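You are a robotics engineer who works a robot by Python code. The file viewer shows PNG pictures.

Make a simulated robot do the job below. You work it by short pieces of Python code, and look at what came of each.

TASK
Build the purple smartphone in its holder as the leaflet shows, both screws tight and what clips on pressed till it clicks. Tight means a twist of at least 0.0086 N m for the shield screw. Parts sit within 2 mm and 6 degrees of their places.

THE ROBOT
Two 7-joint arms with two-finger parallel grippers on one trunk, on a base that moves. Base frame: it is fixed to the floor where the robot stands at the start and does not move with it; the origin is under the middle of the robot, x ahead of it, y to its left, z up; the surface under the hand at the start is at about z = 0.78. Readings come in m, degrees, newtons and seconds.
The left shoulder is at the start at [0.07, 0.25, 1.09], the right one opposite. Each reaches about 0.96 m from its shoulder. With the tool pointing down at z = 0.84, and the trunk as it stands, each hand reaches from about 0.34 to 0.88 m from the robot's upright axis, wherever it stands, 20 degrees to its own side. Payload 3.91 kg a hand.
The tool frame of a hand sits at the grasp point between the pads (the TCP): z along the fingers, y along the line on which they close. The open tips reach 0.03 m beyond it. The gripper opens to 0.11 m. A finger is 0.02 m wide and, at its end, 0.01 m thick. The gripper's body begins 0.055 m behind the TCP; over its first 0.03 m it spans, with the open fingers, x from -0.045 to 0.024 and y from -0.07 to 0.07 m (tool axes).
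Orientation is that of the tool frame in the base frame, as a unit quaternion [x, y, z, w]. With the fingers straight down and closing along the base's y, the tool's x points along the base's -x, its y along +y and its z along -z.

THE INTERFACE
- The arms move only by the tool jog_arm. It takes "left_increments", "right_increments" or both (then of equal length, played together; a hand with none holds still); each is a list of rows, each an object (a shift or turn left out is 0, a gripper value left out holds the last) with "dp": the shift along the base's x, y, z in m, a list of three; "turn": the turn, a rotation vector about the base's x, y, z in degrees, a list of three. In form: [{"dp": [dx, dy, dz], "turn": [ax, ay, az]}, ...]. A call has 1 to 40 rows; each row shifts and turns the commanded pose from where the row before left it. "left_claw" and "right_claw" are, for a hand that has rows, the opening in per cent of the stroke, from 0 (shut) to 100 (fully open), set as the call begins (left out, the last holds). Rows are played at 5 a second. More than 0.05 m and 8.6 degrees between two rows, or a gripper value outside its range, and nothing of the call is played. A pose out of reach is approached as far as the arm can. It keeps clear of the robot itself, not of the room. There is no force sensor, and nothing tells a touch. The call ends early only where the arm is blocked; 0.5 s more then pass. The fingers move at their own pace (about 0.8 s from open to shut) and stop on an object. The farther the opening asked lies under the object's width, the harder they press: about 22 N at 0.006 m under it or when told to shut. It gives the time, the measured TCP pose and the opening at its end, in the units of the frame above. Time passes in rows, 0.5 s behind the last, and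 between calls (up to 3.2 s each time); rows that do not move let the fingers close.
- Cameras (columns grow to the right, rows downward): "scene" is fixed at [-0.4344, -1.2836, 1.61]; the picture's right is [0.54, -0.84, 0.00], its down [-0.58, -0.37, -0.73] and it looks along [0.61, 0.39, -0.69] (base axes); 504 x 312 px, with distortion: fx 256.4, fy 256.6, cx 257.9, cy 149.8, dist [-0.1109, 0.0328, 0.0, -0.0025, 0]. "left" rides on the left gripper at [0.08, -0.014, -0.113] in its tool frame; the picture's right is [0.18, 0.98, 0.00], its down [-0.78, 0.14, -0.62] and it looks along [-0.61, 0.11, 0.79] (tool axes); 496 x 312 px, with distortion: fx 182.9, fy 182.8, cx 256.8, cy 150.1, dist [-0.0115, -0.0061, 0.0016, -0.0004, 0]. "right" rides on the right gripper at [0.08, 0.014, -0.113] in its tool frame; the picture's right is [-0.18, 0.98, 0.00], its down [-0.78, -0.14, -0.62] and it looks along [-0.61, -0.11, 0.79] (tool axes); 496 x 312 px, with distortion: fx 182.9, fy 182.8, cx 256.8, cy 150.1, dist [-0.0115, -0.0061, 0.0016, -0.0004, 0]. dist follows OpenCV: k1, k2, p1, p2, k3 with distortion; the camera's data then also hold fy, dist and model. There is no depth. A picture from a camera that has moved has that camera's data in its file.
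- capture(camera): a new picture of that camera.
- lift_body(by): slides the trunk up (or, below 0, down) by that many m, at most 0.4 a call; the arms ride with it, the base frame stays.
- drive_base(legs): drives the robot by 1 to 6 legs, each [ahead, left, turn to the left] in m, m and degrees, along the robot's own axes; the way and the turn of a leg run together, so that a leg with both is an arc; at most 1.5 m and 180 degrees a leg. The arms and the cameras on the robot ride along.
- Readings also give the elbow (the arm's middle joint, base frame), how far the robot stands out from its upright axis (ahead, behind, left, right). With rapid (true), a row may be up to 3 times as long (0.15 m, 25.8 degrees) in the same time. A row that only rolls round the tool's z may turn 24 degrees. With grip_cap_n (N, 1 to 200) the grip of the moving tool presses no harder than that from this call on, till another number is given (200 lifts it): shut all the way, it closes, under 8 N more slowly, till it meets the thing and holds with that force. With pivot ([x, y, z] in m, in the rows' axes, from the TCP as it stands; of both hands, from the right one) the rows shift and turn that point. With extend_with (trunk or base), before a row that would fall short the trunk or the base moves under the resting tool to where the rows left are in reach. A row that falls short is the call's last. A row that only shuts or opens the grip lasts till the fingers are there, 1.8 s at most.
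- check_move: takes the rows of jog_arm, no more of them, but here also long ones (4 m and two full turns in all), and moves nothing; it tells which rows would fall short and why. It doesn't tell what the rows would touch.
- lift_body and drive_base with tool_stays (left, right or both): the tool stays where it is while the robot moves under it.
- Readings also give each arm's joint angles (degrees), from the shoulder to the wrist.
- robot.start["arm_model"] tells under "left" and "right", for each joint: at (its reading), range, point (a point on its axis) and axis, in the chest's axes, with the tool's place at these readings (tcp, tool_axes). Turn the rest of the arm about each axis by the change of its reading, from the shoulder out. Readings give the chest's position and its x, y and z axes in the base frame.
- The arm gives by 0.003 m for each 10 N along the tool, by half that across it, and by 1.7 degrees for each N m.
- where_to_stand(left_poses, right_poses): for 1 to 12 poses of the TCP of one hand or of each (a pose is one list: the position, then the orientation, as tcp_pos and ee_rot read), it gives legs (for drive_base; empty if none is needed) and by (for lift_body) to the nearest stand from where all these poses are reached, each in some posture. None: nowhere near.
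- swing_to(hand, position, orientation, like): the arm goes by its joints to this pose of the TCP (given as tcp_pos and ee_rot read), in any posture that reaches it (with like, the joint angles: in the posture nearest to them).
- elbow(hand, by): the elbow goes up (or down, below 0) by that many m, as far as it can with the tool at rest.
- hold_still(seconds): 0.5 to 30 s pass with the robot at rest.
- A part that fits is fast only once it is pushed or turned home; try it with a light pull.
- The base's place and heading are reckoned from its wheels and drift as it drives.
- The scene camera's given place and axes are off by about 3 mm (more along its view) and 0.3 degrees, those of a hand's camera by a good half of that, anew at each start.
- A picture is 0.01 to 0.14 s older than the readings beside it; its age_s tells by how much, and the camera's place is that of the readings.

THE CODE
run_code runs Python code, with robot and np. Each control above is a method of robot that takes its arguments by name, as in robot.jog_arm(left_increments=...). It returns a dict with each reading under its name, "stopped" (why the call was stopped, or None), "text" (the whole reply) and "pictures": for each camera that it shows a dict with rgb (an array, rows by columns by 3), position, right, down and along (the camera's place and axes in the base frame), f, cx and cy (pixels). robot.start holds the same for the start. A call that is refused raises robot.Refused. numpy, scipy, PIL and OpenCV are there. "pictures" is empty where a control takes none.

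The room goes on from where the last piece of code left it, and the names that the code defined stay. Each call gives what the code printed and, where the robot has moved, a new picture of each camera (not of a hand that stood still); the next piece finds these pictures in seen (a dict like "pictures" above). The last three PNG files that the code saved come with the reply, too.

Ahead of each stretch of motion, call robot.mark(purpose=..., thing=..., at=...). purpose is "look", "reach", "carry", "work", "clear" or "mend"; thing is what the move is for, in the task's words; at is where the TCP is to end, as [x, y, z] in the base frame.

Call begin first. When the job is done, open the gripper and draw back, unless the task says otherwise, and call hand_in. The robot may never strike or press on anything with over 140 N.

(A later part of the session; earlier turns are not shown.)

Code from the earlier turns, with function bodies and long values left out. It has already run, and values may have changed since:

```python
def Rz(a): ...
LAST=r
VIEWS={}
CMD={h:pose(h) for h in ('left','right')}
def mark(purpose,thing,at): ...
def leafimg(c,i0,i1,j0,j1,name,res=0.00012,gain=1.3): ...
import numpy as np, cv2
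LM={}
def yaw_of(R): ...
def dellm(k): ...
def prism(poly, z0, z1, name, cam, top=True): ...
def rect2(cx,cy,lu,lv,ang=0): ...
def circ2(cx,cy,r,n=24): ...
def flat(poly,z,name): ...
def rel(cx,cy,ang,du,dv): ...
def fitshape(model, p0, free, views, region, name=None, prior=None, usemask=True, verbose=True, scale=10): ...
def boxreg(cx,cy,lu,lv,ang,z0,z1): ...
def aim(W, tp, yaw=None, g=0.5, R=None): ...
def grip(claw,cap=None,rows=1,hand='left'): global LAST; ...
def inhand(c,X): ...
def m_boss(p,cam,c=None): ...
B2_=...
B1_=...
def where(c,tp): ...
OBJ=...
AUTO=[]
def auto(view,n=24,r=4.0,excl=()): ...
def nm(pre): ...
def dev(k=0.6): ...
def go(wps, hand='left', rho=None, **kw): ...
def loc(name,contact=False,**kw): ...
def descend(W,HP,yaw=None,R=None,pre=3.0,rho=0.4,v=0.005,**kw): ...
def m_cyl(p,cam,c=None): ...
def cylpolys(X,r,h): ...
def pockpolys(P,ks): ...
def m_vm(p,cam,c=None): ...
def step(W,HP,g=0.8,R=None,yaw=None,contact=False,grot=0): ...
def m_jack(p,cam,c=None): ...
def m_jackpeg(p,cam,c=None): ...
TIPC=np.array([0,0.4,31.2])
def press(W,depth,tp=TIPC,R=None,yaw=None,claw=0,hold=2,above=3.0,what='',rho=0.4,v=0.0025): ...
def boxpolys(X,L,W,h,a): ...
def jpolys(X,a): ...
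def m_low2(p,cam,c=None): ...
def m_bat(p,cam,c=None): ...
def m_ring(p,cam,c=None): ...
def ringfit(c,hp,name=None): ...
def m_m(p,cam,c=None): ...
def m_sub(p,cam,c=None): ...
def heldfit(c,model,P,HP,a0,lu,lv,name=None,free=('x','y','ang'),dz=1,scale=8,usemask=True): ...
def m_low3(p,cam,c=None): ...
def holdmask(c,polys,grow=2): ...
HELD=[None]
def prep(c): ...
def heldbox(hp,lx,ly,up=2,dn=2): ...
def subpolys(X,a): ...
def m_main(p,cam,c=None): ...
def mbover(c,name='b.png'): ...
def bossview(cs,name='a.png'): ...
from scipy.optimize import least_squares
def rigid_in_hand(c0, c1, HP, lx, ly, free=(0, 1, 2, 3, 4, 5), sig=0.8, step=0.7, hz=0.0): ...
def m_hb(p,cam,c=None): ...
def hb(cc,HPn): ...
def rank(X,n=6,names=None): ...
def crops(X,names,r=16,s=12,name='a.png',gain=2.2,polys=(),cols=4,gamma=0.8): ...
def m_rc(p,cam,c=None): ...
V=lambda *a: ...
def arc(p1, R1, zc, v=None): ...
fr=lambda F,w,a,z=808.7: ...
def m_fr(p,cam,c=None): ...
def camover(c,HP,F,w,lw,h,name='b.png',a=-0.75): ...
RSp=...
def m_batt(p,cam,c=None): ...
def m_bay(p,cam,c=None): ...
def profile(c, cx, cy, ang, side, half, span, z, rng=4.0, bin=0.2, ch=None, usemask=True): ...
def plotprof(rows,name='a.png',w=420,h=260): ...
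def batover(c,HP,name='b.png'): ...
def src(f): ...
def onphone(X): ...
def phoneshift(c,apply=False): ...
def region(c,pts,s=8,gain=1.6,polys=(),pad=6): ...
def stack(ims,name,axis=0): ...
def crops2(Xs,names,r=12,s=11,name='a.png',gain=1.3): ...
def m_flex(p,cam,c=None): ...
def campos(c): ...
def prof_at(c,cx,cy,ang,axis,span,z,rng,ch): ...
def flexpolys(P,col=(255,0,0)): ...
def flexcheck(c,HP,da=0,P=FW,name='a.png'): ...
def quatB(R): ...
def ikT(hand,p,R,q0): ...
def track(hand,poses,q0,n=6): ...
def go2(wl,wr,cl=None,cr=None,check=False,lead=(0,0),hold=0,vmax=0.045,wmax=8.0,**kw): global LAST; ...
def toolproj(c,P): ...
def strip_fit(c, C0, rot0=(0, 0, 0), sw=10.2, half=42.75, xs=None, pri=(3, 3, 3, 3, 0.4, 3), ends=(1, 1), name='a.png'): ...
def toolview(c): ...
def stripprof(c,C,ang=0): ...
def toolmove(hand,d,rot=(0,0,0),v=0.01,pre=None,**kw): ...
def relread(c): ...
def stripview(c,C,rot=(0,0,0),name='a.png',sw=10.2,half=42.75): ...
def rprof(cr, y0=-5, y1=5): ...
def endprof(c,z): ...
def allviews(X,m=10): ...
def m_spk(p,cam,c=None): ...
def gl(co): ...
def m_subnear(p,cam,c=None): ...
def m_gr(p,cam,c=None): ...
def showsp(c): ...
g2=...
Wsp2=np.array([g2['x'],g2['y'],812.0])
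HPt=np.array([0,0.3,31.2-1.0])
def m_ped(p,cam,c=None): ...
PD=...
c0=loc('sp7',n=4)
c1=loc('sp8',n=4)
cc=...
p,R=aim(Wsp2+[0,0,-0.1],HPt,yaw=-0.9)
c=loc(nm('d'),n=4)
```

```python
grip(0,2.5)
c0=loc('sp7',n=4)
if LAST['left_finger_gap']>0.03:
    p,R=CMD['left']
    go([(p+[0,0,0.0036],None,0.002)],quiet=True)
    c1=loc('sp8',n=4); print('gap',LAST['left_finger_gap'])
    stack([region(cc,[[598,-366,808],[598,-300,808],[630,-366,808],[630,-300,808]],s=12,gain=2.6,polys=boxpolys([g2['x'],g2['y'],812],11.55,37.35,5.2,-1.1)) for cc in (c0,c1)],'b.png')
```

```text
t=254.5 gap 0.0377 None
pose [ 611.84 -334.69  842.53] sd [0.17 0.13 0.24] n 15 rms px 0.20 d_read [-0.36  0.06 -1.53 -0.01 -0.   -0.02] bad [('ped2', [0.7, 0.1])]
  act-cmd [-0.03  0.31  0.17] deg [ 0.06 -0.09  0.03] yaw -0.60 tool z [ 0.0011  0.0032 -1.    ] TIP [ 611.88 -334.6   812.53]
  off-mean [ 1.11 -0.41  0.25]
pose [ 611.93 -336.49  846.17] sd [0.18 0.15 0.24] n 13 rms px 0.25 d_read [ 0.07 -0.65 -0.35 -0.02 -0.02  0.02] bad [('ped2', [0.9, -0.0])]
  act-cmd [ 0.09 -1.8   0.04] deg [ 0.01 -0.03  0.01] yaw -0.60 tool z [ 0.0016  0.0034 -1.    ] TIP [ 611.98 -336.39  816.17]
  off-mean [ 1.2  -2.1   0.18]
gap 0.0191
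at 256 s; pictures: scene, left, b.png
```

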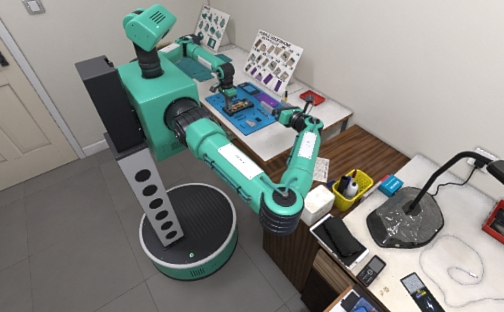

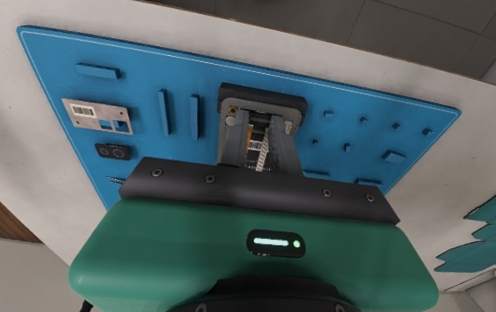

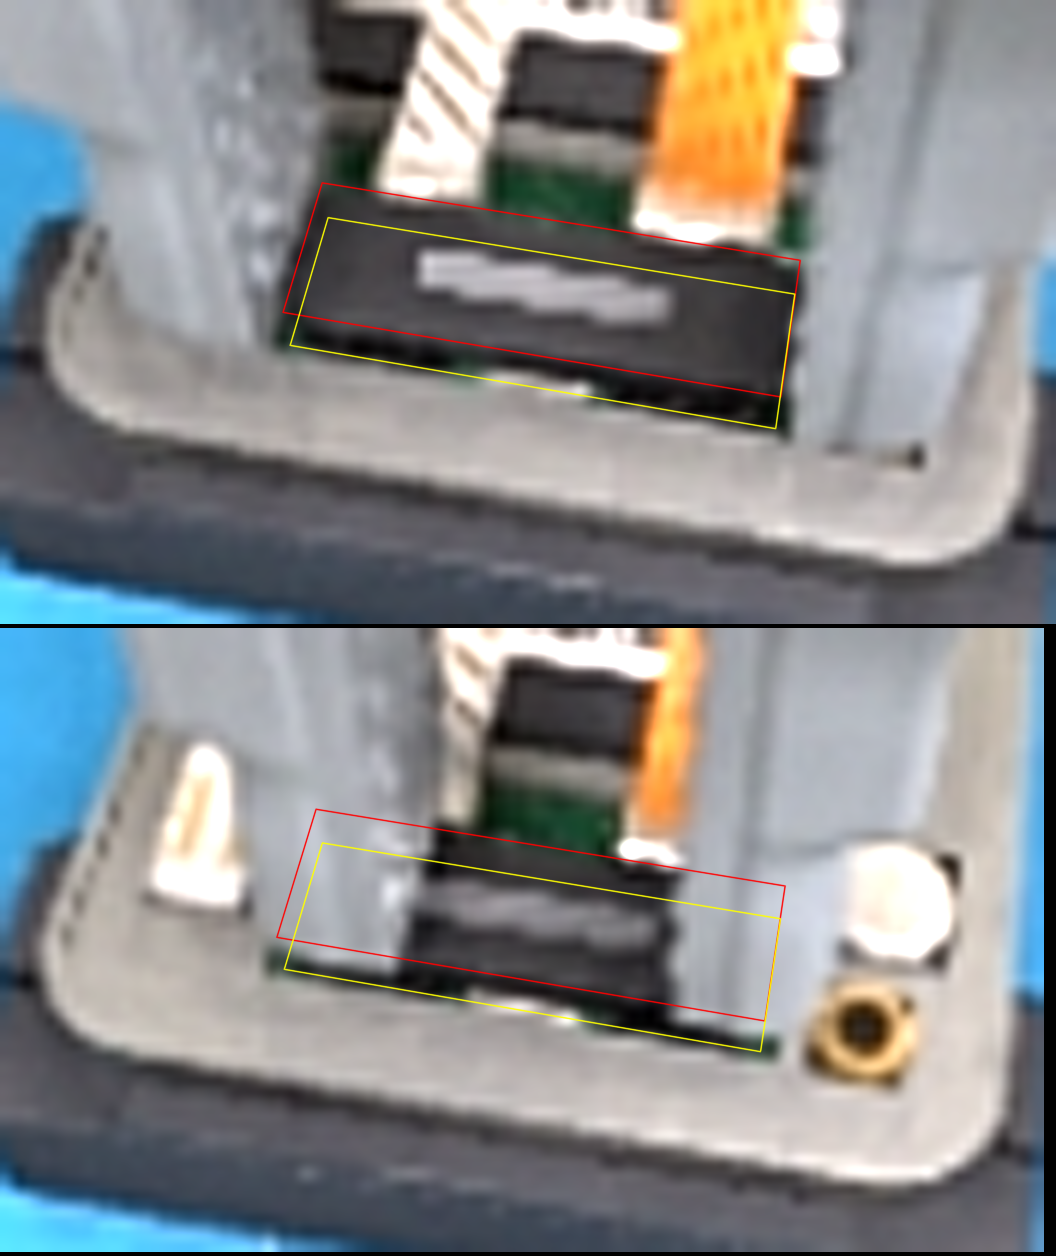

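```python
OBJ['spk']=[606,617,-353,-315,812]
rk=rank([642,-495,797],12); print(rk)
ims=[region(VIEWS[k],[[622,-530,797],[662,-530,797],[622,-460,797],[662,-460,797]],s=9,gain=1.4) for k in ['fo8','fw1','sp3']]
stack(ims,'a.png')
leafimg(VIEWS['leaf1'],4,6,1,2,'b.png',res=0.00008)
```

```text
[(np.float64(1.2122959866791194), 'd_73', -1), (np.float64(1.206462097852882), 's_74', -1), (np.float64(1.2034832497053194), 's_67', -1), (np.float64(1.2018077917619658), 's_68', -1), (np.float64(1.198257185957006), 's_69', -1), (np.float64(1.194627791494798), 'd_66', -1), (np.float64(1.18807498867493), 'fw4', -1), (np.float64(1.1871512953487389), 's_72', -1), (np.float64(1.1861786850143659), 'fw6', -1), (np.float64(1.185906915102964), 'fw7', -1), (np.float64(1.1838280327660822), 'fo2', -1), (np.float64(1.1805415537116268), 'fw8', -1)]
at 256 s; pictures: a.png, b.png
```

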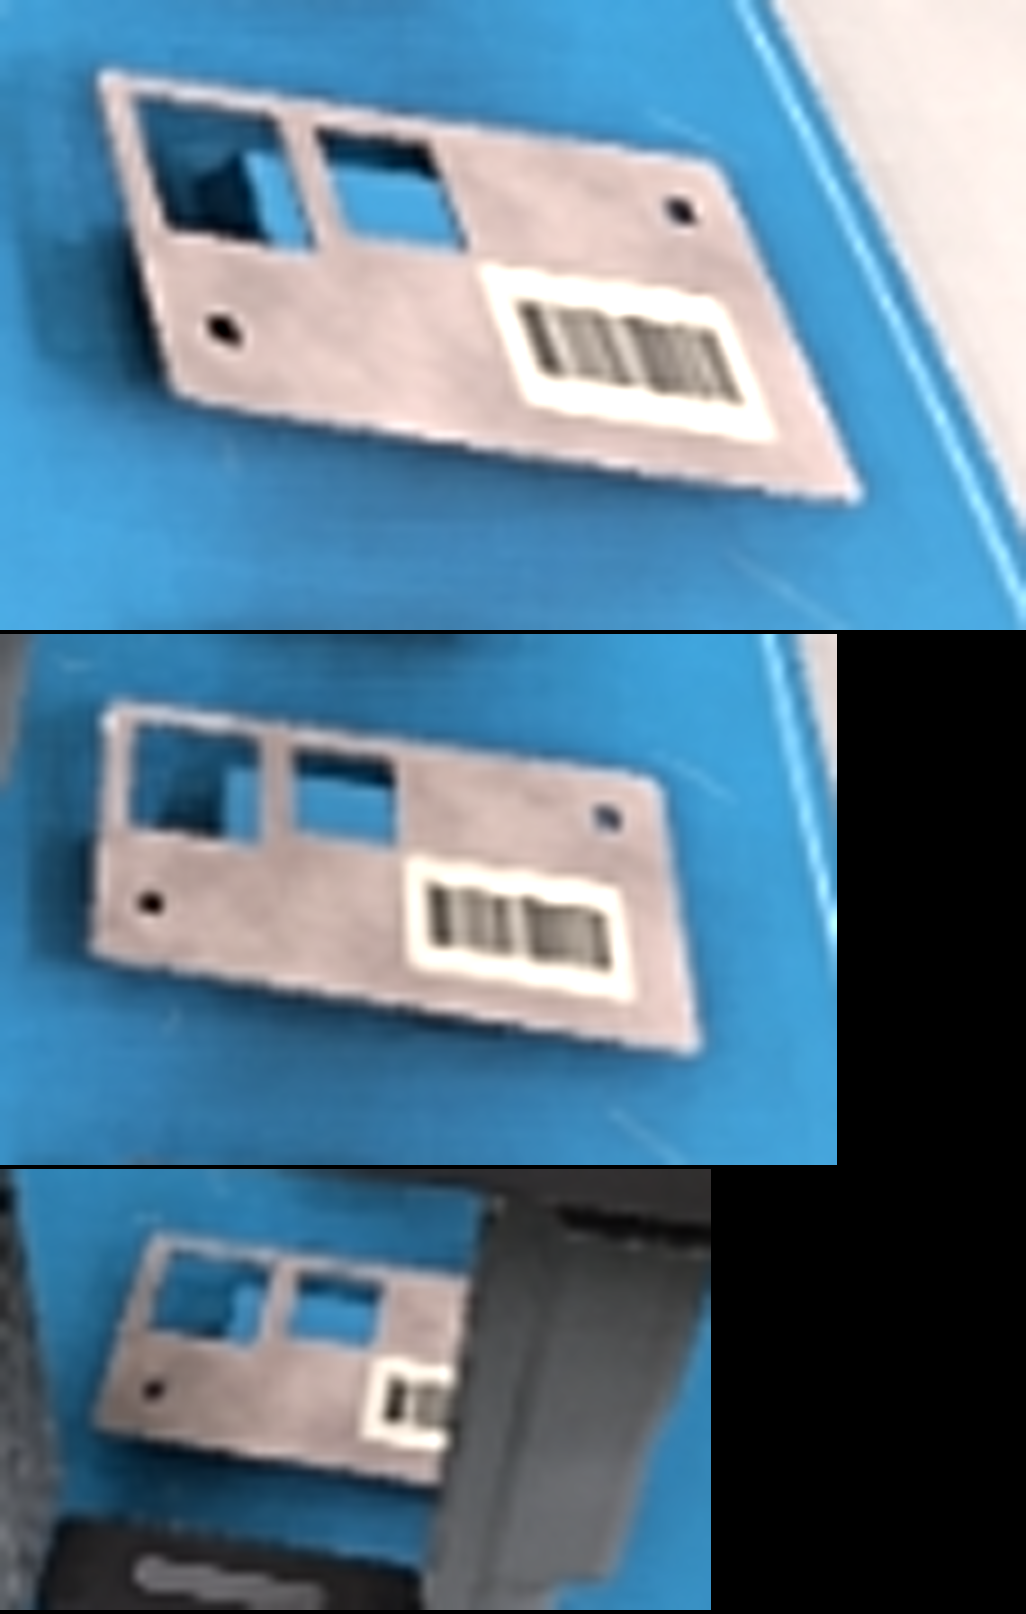

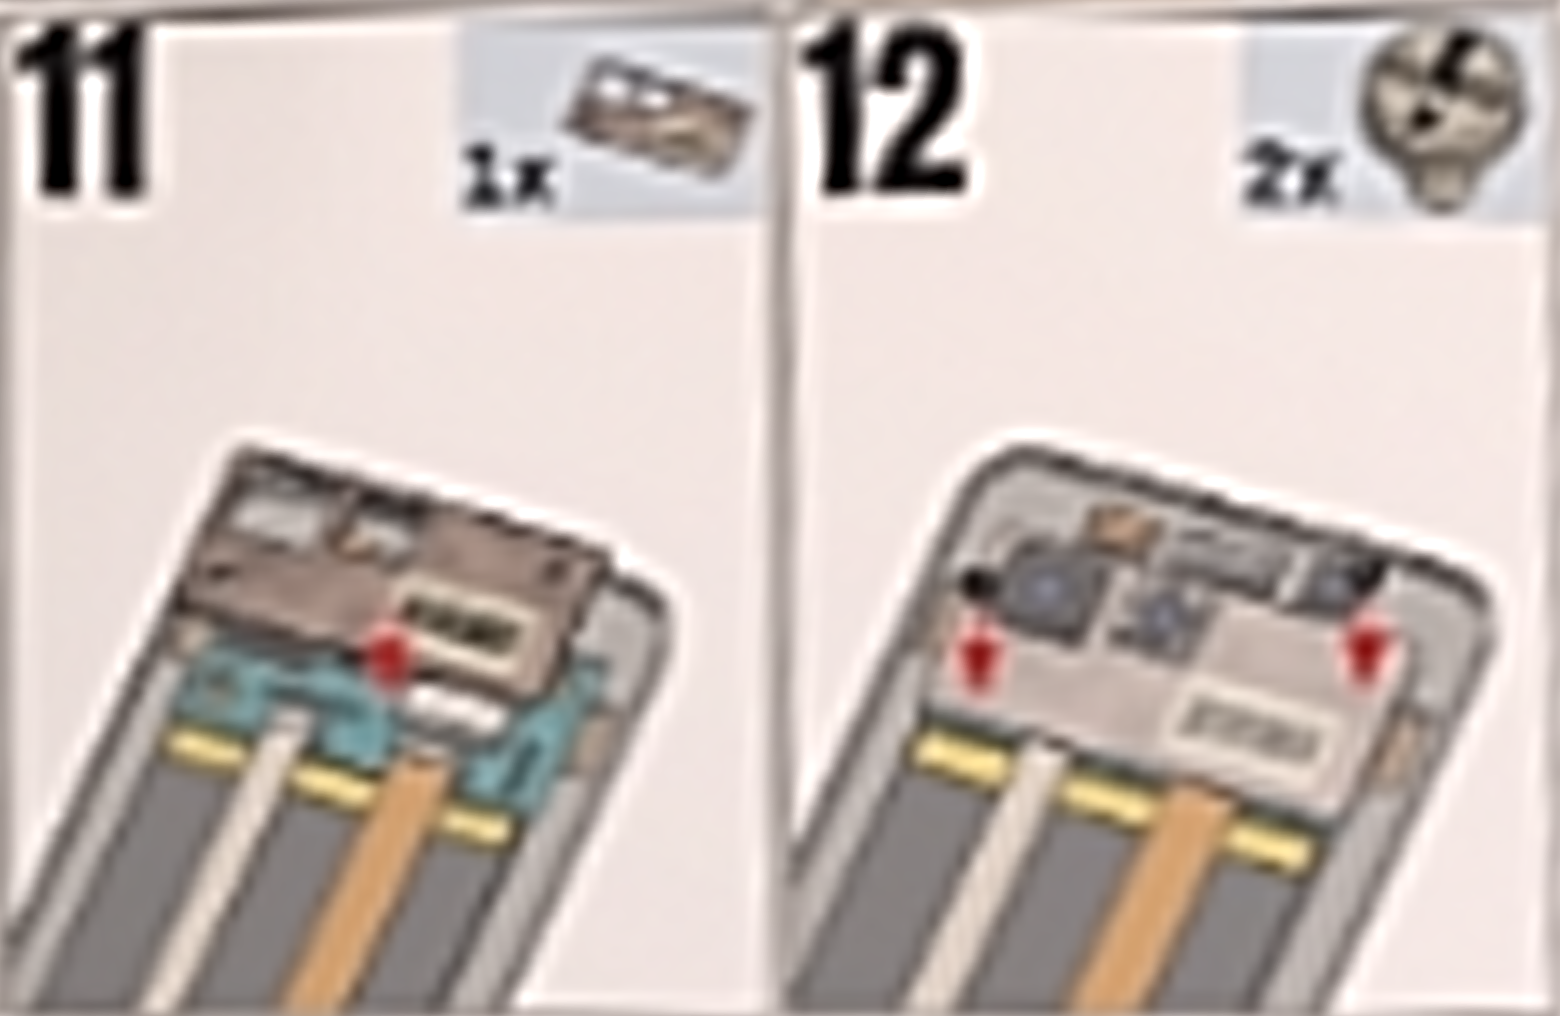

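```python
def m_sh(p,cam,c=None):
    a=p['ang']; x,y,z=p['x'],p['y'],p['z']
    o=prism(rect2(x,y,p['W'],p['L'],a),z-p['h'],z,'b',cam)
    o+=flat(rect2(*rel(x,y,a,p['c1u'],p['c1v']),p['c1w'],p['c1w'],a),z,'c1')+flat(rect2(*rel(x,y,a,p['c2u'],p['c2v']),p['c2w'],p['c2w'],a),z,'c2')
    o+=flat(circ2(*rel(x,y,a,p['h1u'],p['h1v']),p['hr']),z,'h1')+flat(circ2(*rel(x,y,a,p['h2u'],p['h2v']),p['hr']),z,'h2')
    o+=flat(rect2(*rel(x,y,a,p['lu'],p['lv']),p['lw'],p['ll'],a),z,'lab')+flat(rect2(*rel(x,y,a,p['lu'],p['lv']),p['bw'],p['bl'],a),z,'bar')
    return o
SH=dict(x=642.6,y=-494.5,z=796.5,ang=0,W=33,L=60,h=0.8,c1u=7,c1v=19.5,c1w=14,c2u=8,c2v=3.3,c2w=11,h1u=-8.5,h1v=24,h2u=9.7,h2v=-24.3,hr=1.2,lu=-5.5,lv=-13,lw=13,ll=22,bw=7,bl=17)
fr1=['x','y','z','ang','W','L','c1u','c1v','c1w','c2u','c2v','c2w','h1u','h1v','h2u','h2v','hr','lu','lv','lw','ll','bw','bl']
SH=fitshape(m_sh,SH,['x','y','ang','W','L'],V('fo8','fw1','sp6'),boxreg(642.6,-494.5,40,68,0,796,797),None,scale=6)
SH=fitshape(m_sh,SH,fr1,V('fo8','fw1','sp6'),boxreg(642.6,-494.5,40,68,0,796,797),'a.png',scale=6)
```

```text
x=643.42(0.02) y=-494.19(0.02) ang=-0.56(0.04) W=31.75(0.05) L=60.42(0.05) rms 8.3
x=643.33(0.04) y=-494.76(0.04) z=796.13(0.05) ang=-1.04(0.04) W=32.29(0.06) L=60.18(0.07) c1u=7.08(0.04) c1v=20.29(0.05) c1w=14.11(0.04) c2u=8.10(0.05) c2v=4.20(0.05) c2w=11.16(0.07) h1u=-8.95(0.06) h1v=24.33(0.07) h2u=10.13(0.09) h2v=-23.96(0.08) hr=1.36(0.05) lu=-4.97(0.04) lv=-13.09(0.04) lw=13.32(0.06) ll=22.55(0.07) bw=6.90(0.06) bl=18.46(0.08) rms 7.5
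at 256 s; pictures: a.png
```

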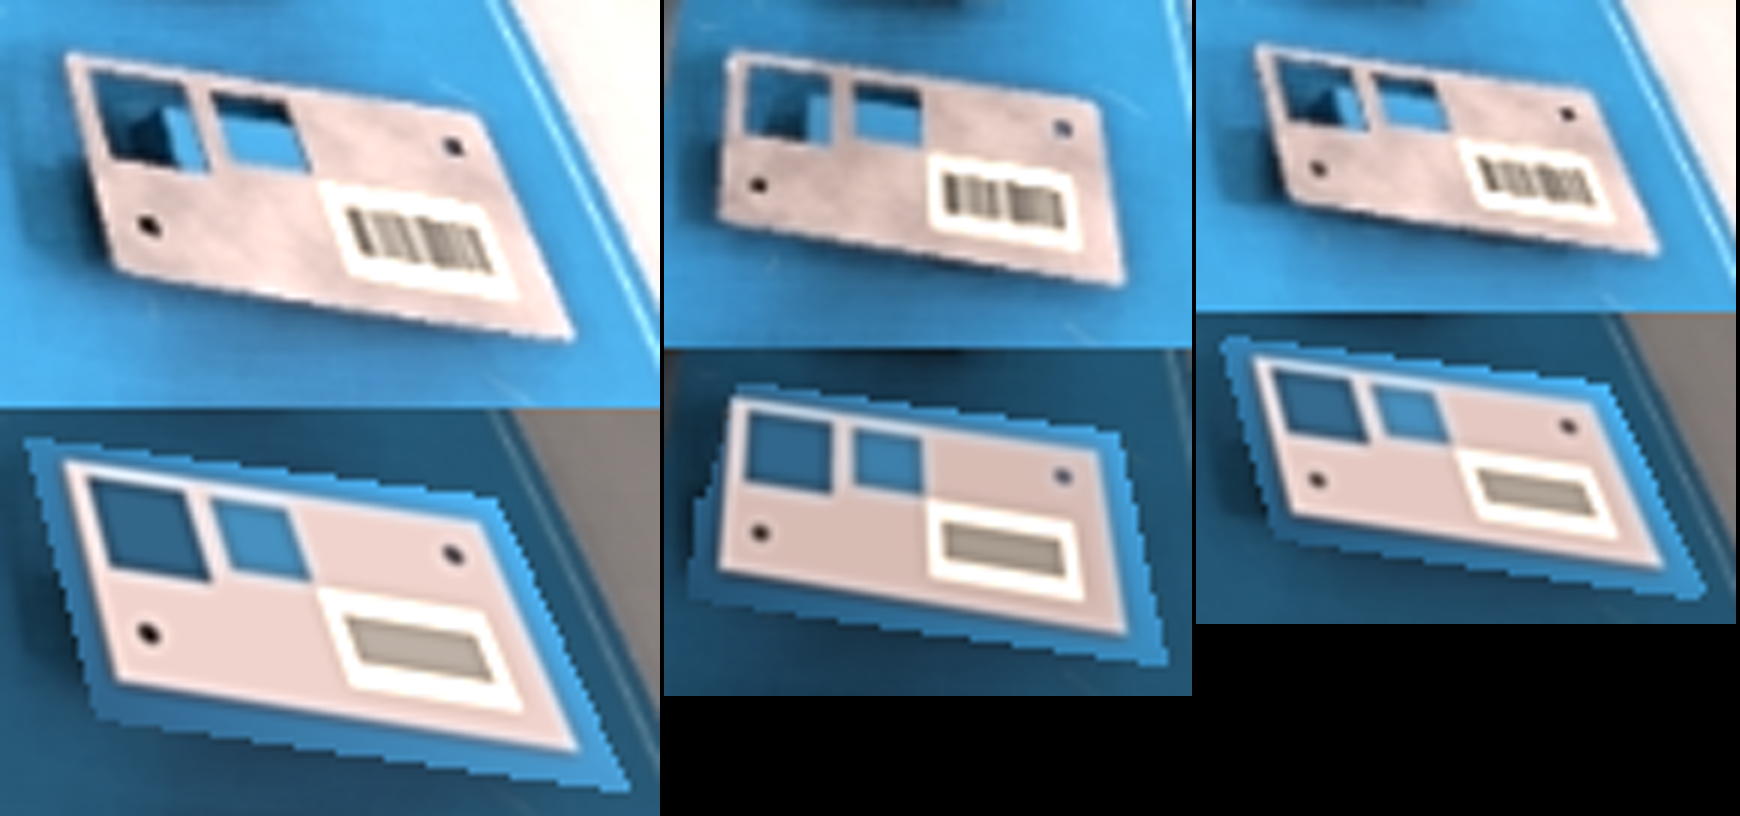

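```python
print({k:(v['X']*1e3).round(1).tolist() for k,v in LM.items() if not k.startswith('A') and not v.get('off')})
OBJ['shield']=[627,660,-525,-464,796.1]
HPh=np.array([0,0.3,31.2-2.0])
Wsh=np.array([SH['x'],SH['y'],SH['z']])
p,R=aim(Wsh+[0,0,10],HPh,yaw=-1.0)
mark('reach','shield',p-[0,0,0.010])
w=arc(p,R,0.852); go(w,claw=63,grip_cap_n=200,rho=0.4)
c=loc('sh1',ba=1)
SH=fitshape(m_sh,SH,fr1,V('fo8','fw1','sp6','sh1'),boxreg(643.3,-494.7,38,66,-1,796,796.5),'a.png',scale=5)
q=fitshape(m_sh,SH,['x','y','ang'],V('sh1'),boxreg(643.3,-494.7,38,66,-1,796,796.5),'b.png',scale=12)
```

```text
{'lcdL': [672.8, -323.8, 805.7], 'lcdR': [672.8, -344.3, 805.6], 'bar1': [682.4, -228.6, 798.5], 'bar2': [682.2, -266.6, 798.5], 'btxt': [712.7, -263.1, 798.6], 'chip': [702.5, -177.0, 798.4], 'mc1': [688.7, -153.8, 796.3], 'mc2': [688.4, -176.2, 796.6], 'sc1': [651.9, -143.5, 796.1], 'sc2': [648.2, -165.7, 796.4], 'usb': [637.2, -152.9, 796.6], 'flexO': [679.9, -413.4, 789.8], 'flexW': [674.2, -429.4, 796.4], 'notchR': [713.2, -367.1, 808.2], 'logo': [841.1, -423.0, 800.2], 'camL': [780.9, -243.1, 793.6], 'shlab': [638.6, -506.5, 792.0], 'shh1': [634.6, -470.1, 796.6], 'deco1': [690.6, -487.7, 792.0], 'deco2': [690.6, -504.7, 791.9], 'prox': [782.7, -409.4, 790.6], 'ear': [788.9, -426.4, 790.3], 'fcam': [774.8, -454.4, 791.9], 'scrA': [820.3, -458.6, 784.6], 'scrB': [739.1, -481.6, 787.5], 'scrC': [670.5, -460.3, 787.2], 'scrD': [680.9, -469.5, 787.5], 'scr1': [706.5, -404.8, 797.1], 'scr2': [706.3, -437.3, 797.4], 'boss2q': [728.6, -359.5, 810.6], 'pcq': [741.1, -352.3, 808.2], 'ionq': [725.2, -258.3, 798.6], 'ionq2': [725.2, -238.3, 798.6], 'cornq': [746.8, -368.1, 809.4], 'boss2': [728.5, -359.6, 810.6], 'boss1': [710.2, -311.3, 810.7], 'proxq': [741.9, -320.6, 809.2], 'fcame': [774.9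, -454.1, 792.0], 'earq': [741.4, -335.7, 808.9], 'proxe': [741.5, -320.4, 808.9], 'earf': [741.6, -335.5, 809.0], 'proxf': [741.7, -320.5, 808.9], 'boss1f': [710.3, -310.9, 810.6], 'peg1': [605.4, -183.6, 794.0], 'ped1': [609.0, -399.0, 794.2], 'ped2': [655.8, -399.5, 795.5], 'cornBR': [599.8, -367.7, 809.0], 'mic': [641.2, -263.9, 797.4], 'vibj': [618.7, -360.7, 808.8], 'micpj': [607.1, -359.5, 808.1], 'jackp': [615.8, -307.8, 810.3], 'vibm': [618.9, -361.7, 808.4], 'cornm': [599.6, -366.3, 809.2], 'peg1b': [605.3, -183.3, 793.9], 'micsb': [607.1, -359.7, 809.1], 'vibsb': [618.5, -361.3, 808.6]}
t=258.2 p [ 0.6431 -0.4965  0.8356] err mm [-0.2 -1.4  0.3] deg [-0.34  0.12 -0.18] gap 0.0692 q [83.0, 15.6, -92.4, 108.6, -97.9, 87.8, -88.0]
pose [ 642.75 -494.88  834.88] sd [0.19 0.17 0.29] n 21 rms px 0.10 d_read [-0.53  1.12 -1.08 -0.01 -0.01  0.01] bad []
  act-cmd [-0.56  0.23 -0.45] deg [-0.34  0.13 -0.23] yaw -1.03 tool z [-0.0015 -0.0043 -1.    ] TIP [ 642.7  -495.01  804.88]
  off-mean [-0.08 -0.37 -0.41]
x=643.25(0.04) y=-494.66(0.03) z=796.32(0.03) ang=-0.99(0.05) W=32.17(0.07) L=60.09(0.06) c1u=7.10(0.04) c1v=20.33(0.04) c1w=14.08(0.04) c2u=8.12(0.05) c2v=4.21(0.06) c2w=11.14(0.07) h1u=-8.91(0.06) h1v=24.34(0.06) h2u=10.12(0.09) h2v=-23.93(0.08) hr=1.39(0.05) lu=-4.96(0.04) lv=-13.07(0.04) lw=13.37(0.07) ll=22.51(0.08) bw=6.89(0.05) bl=18.54(0.07) rms 8.1
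x=643.19(0.03) y=-494.49(0.04) ang=-0.93(0.09) rms 9.4
at 258 s; pictures: scene, left, a.png, b.png
```

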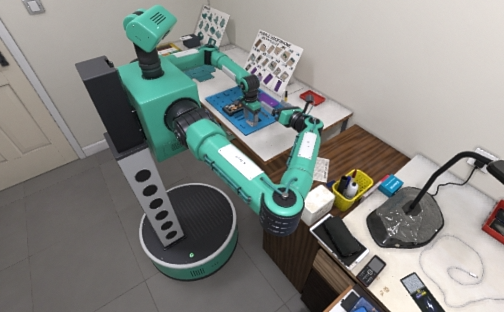

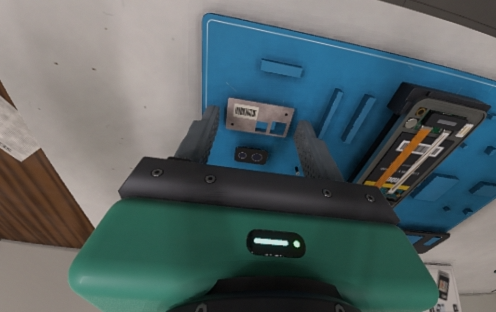

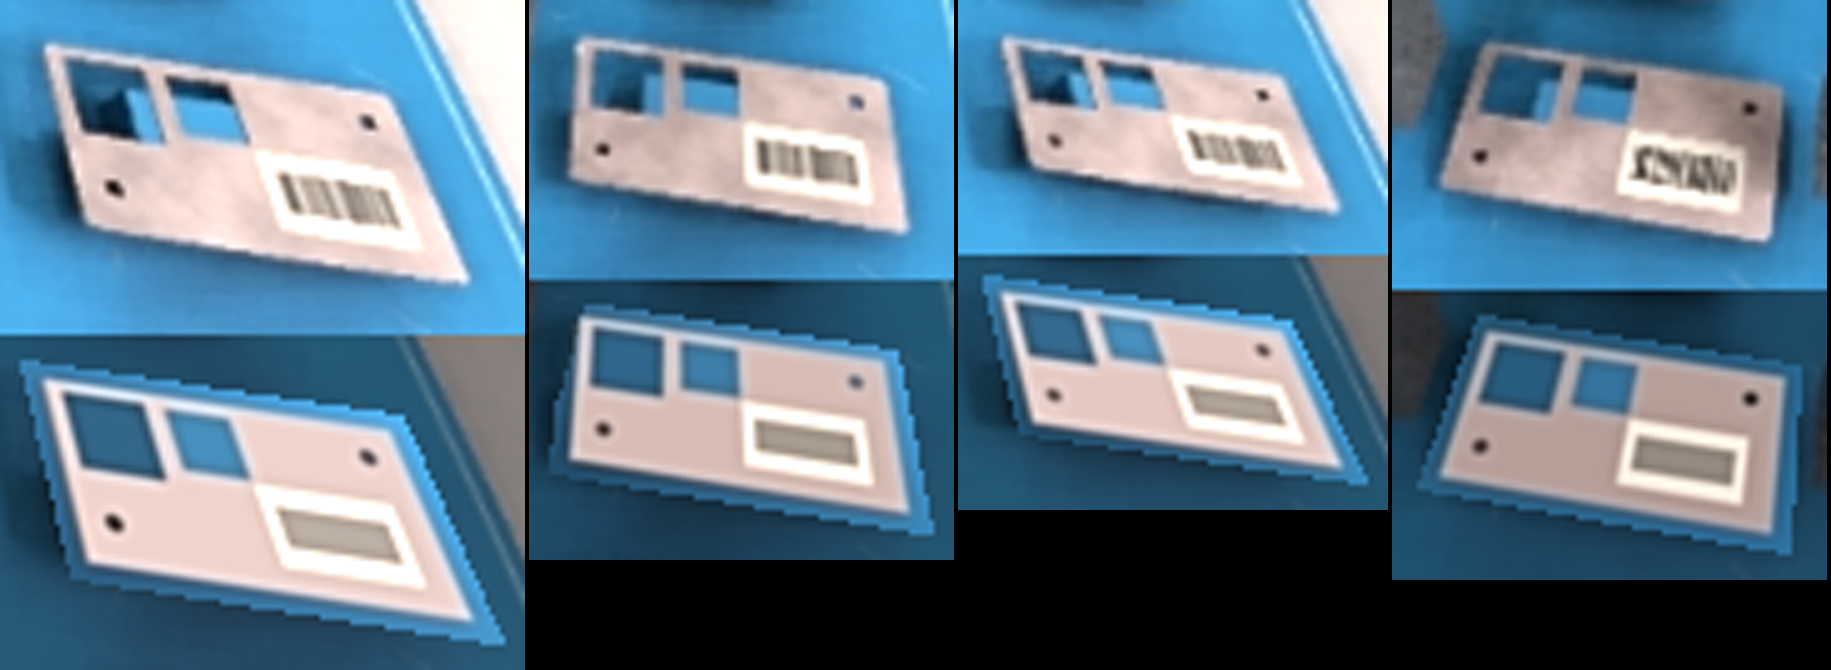

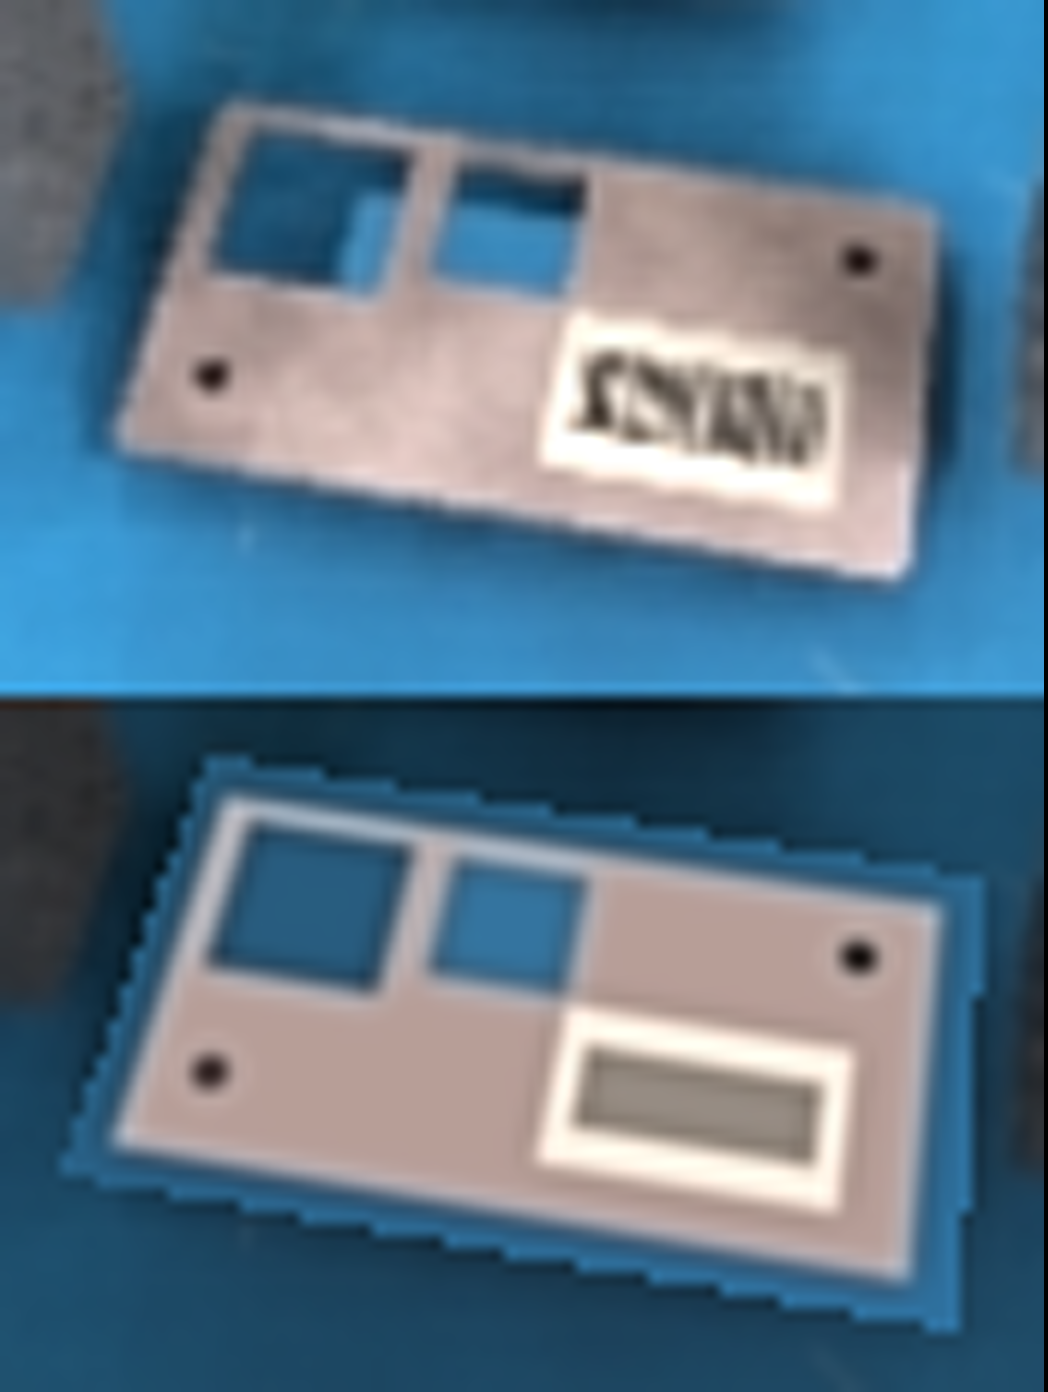

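```python
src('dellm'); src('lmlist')
OBJ['shield']=[627,660,-525,-464,796.3]
auto('sh1')
Wsh=np.array([q['x'],q['y'],SH['z']])
c=descend(Wsh,HPh,yaw=-0.95)
```

```text
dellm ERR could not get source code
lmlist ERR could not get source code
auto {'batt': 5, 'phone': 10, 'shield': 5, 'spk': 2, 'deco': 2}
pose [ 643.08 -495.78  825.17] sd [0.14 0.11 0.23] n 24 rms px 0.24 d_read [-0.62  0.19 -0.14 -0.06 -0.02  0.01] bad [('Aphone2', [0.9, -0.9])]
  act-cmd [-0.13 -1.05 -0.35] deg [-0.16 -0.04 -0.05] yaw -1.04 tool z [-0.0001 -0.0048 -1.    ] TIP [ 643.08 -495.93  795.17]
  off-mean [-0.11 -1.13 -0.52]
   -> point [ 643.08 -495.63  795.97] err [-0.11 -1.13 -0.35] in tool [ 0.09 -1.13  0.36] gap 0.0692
at 259 s; pictures: scene, left
```

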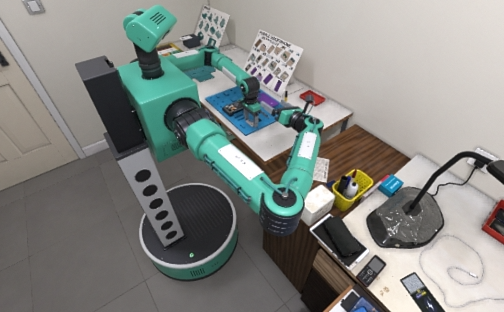

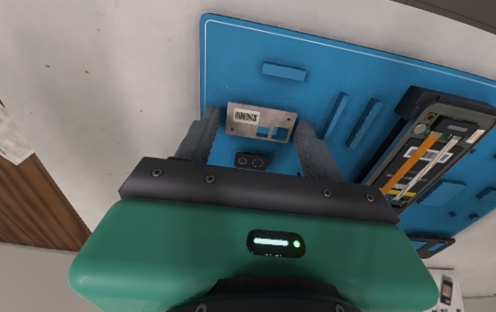

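```python
for k in list(LM):
    if k.startswith('Ashield') or k in ('shlab','shh1'):
        dellm(k)
        if k in AUTO: AUTO.remove(k)
OBJ.pop('shield')
grip(0,8)
c0=loc('sh2',n=4)
q=fitshape(m_sh,SH,['x','y','ang'],[c0],boxreg(643.2,-495.6,37,56,-1,796,796.5),None,usemask=False)
HPh=inhand(c0,[q['x'],q['y'],q['z']]); print(HPh, q['ang']-yaw_of(c0['R']))
HELD[0]=heldbox(HPh,33,61,0.5,1.5)
mark('carry','shield',np.array([719,-334.7,841])*1e-3)
p,R=CMD['left']
go([(p+[0,0,0.004],None,0.006),(p+[0,0,0.016],None,0.012)],quiet=True)
c1=loc('sh3')
rigid_in_hand(c0,c1,HPh+[0,0,0],14,52,free=(0,1,5))
h,da=heldfit(c1,m_sh,SH,HPh,0,37,56,'a.png',usemask=False,scale=12)
```

```text
t=260.5 gap 0.06 None
pose [ 643.11 -495.25  825.01] sd [0.26 0.38 0.41] n 18 rms px 0.12 d_read [-0.64  0.46 -0.42 -0.03 -0.02 -0.04] bad []
  act-cmd [ 0.03  0.54 -0.16] deg [-0.06 -0.12 -0.05] yaw -1.08 tool z [ 0.0019 -0.0058 -1.    ] TIP [ 643.17 -495.42  795.01]
  off-mean [-0.08 -0.49 -0.68]
x=643.41(0.04) y=-495.15(0.06) ang=-1.22(0.12) rms 10.5
[-0.23901502  0.26534982 28.68821883] -0.13600656900073216
pose [ 644.1  -495.09  842.15] sd [0.27 0.39 0.44] n 18 rms px 0.14 d_read [-0.54 -0.72 -0.22 -0.02 -0.01  0.  ] bad []
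  act-cmd [0.99 0.15 1.14] deg [-0.01  0.01  0.06] yaw -1.02 tool z [ 0.0017 -0.006  -1.    ] TIP [ 644.15 -495.27  812.15]
  off-mean [ 0.91 -0.25  0.55]
shift [ 0.09 -0.07  0.  ] turn [ 0.    0.   -0.27] sd [0.21 0.21 0.83] rms 8.41
x=644.41(0.04) y=-495.08(0.05) ang=-1.17(0.12) rms 10.5
  in hand [-0.26  0.19 28.69] dang -0.15
at 261 s; pictures: scene, left, a.png
```

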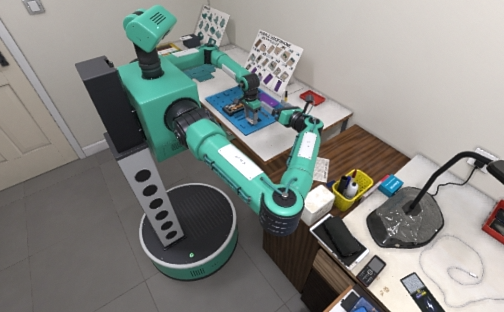

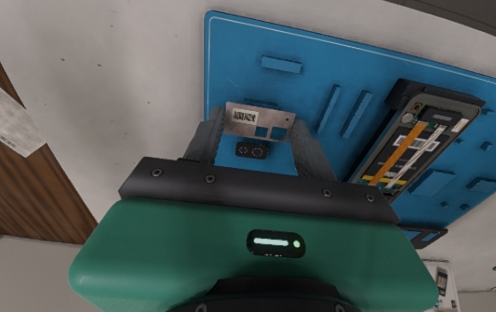

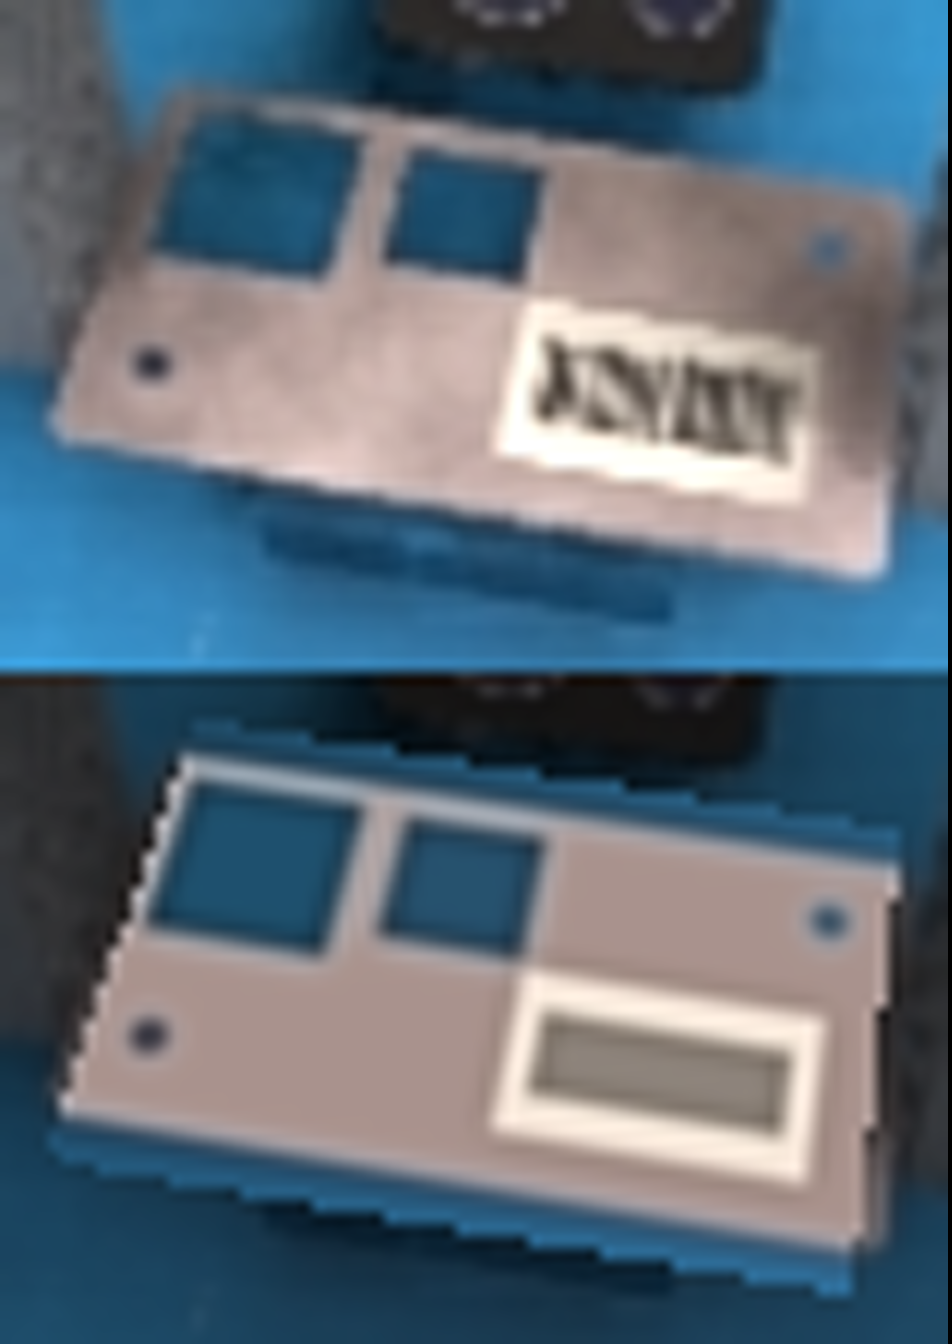

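```python
HPh=np.array([-0.25,0.22,28.69])
p,R=aim([683,-334.3,821],HPh,yaw=-0.8)
w=arc(p,R,0.852); go(w,rho=0.4)
c=loc('sh4',ba=1)
print(B1_,B2_); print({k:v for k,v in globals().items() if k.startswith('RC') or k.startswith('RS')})
stack([region(c,[[665,-372,808],[665,-296,808],[750,-372,808],[750,-296,808]],s=14,gain=2.0)],'a.png')
```

```text
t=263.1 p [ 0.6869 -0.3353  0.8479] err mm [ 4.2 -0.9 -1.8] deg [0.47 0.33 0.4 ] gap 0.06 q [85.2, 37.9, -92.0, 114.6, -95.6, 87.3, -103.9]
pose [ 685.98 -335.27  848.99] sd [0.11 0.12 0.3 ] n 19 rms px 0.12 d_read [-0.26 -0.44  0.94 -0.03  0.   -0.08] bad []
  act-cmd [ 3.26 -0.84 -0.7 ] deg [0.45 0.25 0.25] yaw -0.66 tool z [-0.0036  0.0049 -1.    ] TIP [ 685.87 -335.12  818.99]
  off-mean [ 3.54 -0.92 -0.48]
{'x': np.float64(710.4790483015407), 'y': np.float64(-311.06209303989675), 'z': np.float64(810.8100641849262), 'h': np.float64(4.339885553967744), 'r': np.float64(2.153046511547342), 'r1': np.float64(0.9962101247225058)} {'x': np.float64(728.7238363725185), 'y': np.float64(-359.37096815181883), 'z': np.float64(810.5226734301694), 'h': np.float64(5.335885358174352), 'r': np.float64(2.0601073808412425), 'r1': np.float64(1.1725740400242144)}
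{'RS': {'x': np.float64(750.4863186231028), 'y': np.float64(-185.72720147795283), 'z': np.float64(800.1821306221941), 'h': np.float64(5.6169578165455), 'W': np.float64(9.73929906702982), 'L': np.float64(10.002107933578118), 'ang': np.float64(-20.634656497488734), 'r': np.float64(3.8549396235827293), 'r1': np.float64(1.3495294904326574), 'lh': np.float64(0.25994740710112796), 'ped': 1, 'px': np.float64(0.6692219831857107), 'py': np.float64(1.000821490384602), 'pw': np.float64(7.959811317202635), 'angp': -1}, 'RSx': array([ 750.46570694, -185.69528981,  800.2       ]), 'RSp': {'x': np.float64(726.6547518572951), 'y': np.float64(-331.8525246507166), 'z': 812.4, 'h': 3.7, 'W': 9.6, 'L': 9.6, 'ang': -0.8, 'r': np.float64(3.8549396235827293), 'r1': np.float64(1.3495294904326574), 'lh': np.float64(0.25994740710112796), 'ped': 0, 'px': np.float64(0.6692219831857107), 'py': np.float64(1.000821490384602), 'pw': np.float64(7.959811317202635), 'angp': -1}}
at 263 s; pictures: scene, left, a.png
```

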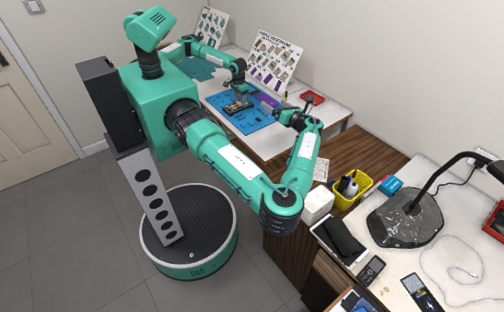

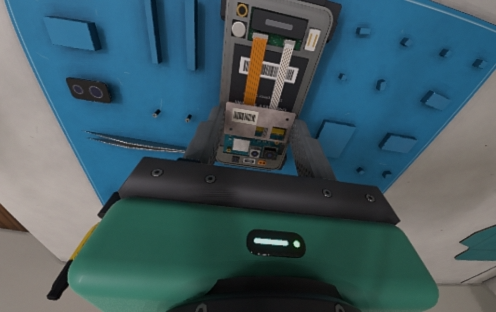

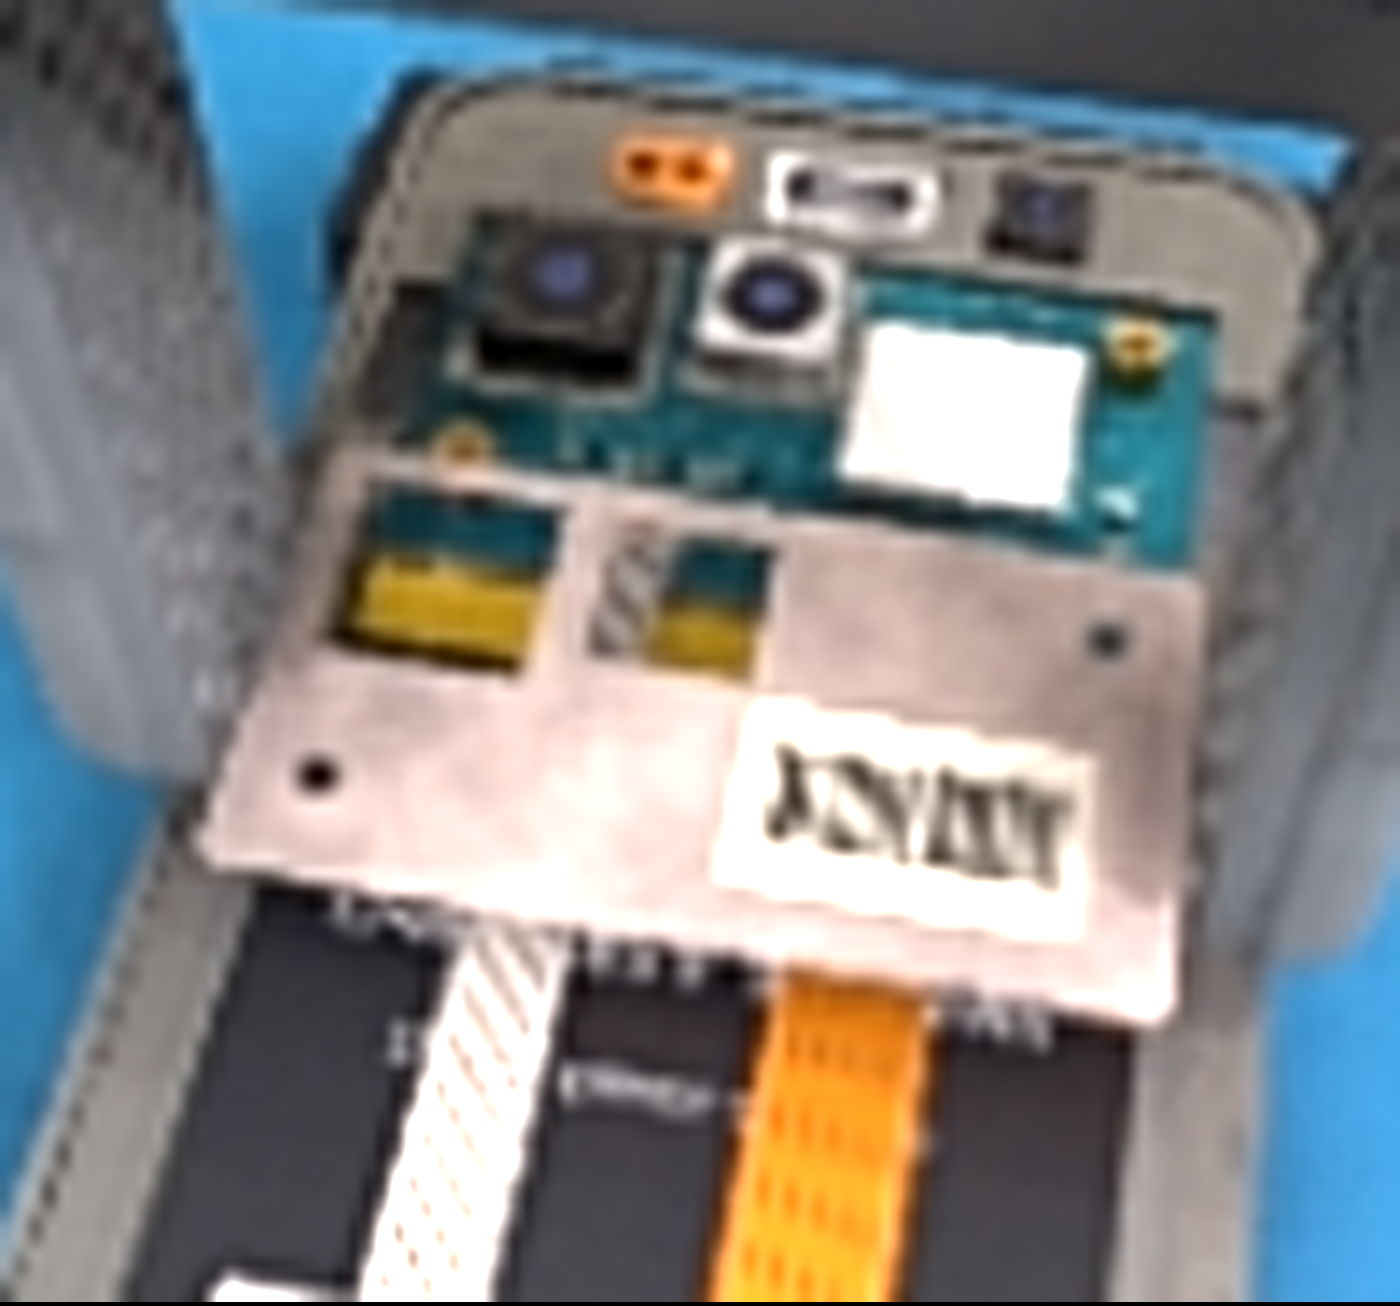

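```python
c=VIEWS['sh4']
def m_b2(p,cam,c=None):
    return prism(circ2(p['x'],p['y'],p['r']),p['z']-p['h'],p['z'],'b',cam)+flat(circ2(p['x'],p['y'],p['r1']),p['z'],'h')
b2=fitshape(m_boss,B2_|dict(z=810.6,h=3.8,r=2.08,r1=1.05),['x','y'],[c],boxreg(728.5,-359.4,7,7,0,808,810.6),'a.png',usemask=False,scale=25)
b1=fitshape(m_boss,B1_|dict(z=810.6,h=3.8,r=2.08,r1=1.05),['x','y'],[c],boxreg(711.7,-311,4.2,7,0,810.6,810.6),'b.png',usemask=False,scale=25)
rs_=fitshape(m_rc,RSp|dict(z=812.6,h=4.5),['x','y'],[c],boxreg(726.7,-331.8,12,12,0,812,812.6),None,usemask=False)
rb_=fitshape(m_rc,RSp|dict(x=725.7,y=-315.6,z=813,h=5,W=12.6,L=12.6,r=5,r1=2.0),['x','y','r1','r'],[c],boxreg(725.7,-315.6,15,15,0,811,813),'c.png',usemask=False,scale=20)
def shield_target(pts):
    A=np.array([[SH['h1u'],SH['h1v']],[SH['h2u'],SH['h2v']],[SH['c1u'],SH['c1v']],[SH['c2u'],SH['c2v']]])[:len(pts)]; B=np.array(pts)
    r=least_squares(lambda x:(A@Rz(x[2])[:2,:2].T+x[:2]-B).ravel(),[719,-335,-1]); print(r.x.round(2),r.fun.round(2)); return r.x
shield_target([[b1['x'],b1['y']],[b2['x'],b2['y']]])
shield_target([[b1['x'],b1['y']],[b2['x'],b2['y']],[rb_['x'],rb_['y']],[rs_['x'],rs_['y']]])
h,da=heldfit(c,m_sh,SH,HPh,0,30,56,None,usemask=False,scale=12)
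```

```text
x=728.44(0.17) y=-359.62(0.17) rms 7.2
x=710.59(0.17) y=-311.32(0.13) rms 2.9
x=726.66(0.06) y=-331.85(0.04) rms 4.2
x=726.19(0.09) y=-315.99(0.13) r1=2.23(0.57) r=4.14(0.70) rms 3.8
[ 718.91 -335.66   -1.24] [-0.07  0.18  0.07 -0.18]
[ 718.73 -335.84   -1.24] [-0.25  0.   -0.11 -0.36  0.08  0.32  0.28  0.04]
x=686.17(0.05) y=-334.90(0.06) ang=-0.79(0.15) rms 11.5
  in hand [-0.29  0.23 28.69] dang -0.14
at 263 s; pictures: a.png, b.png, c.png
```

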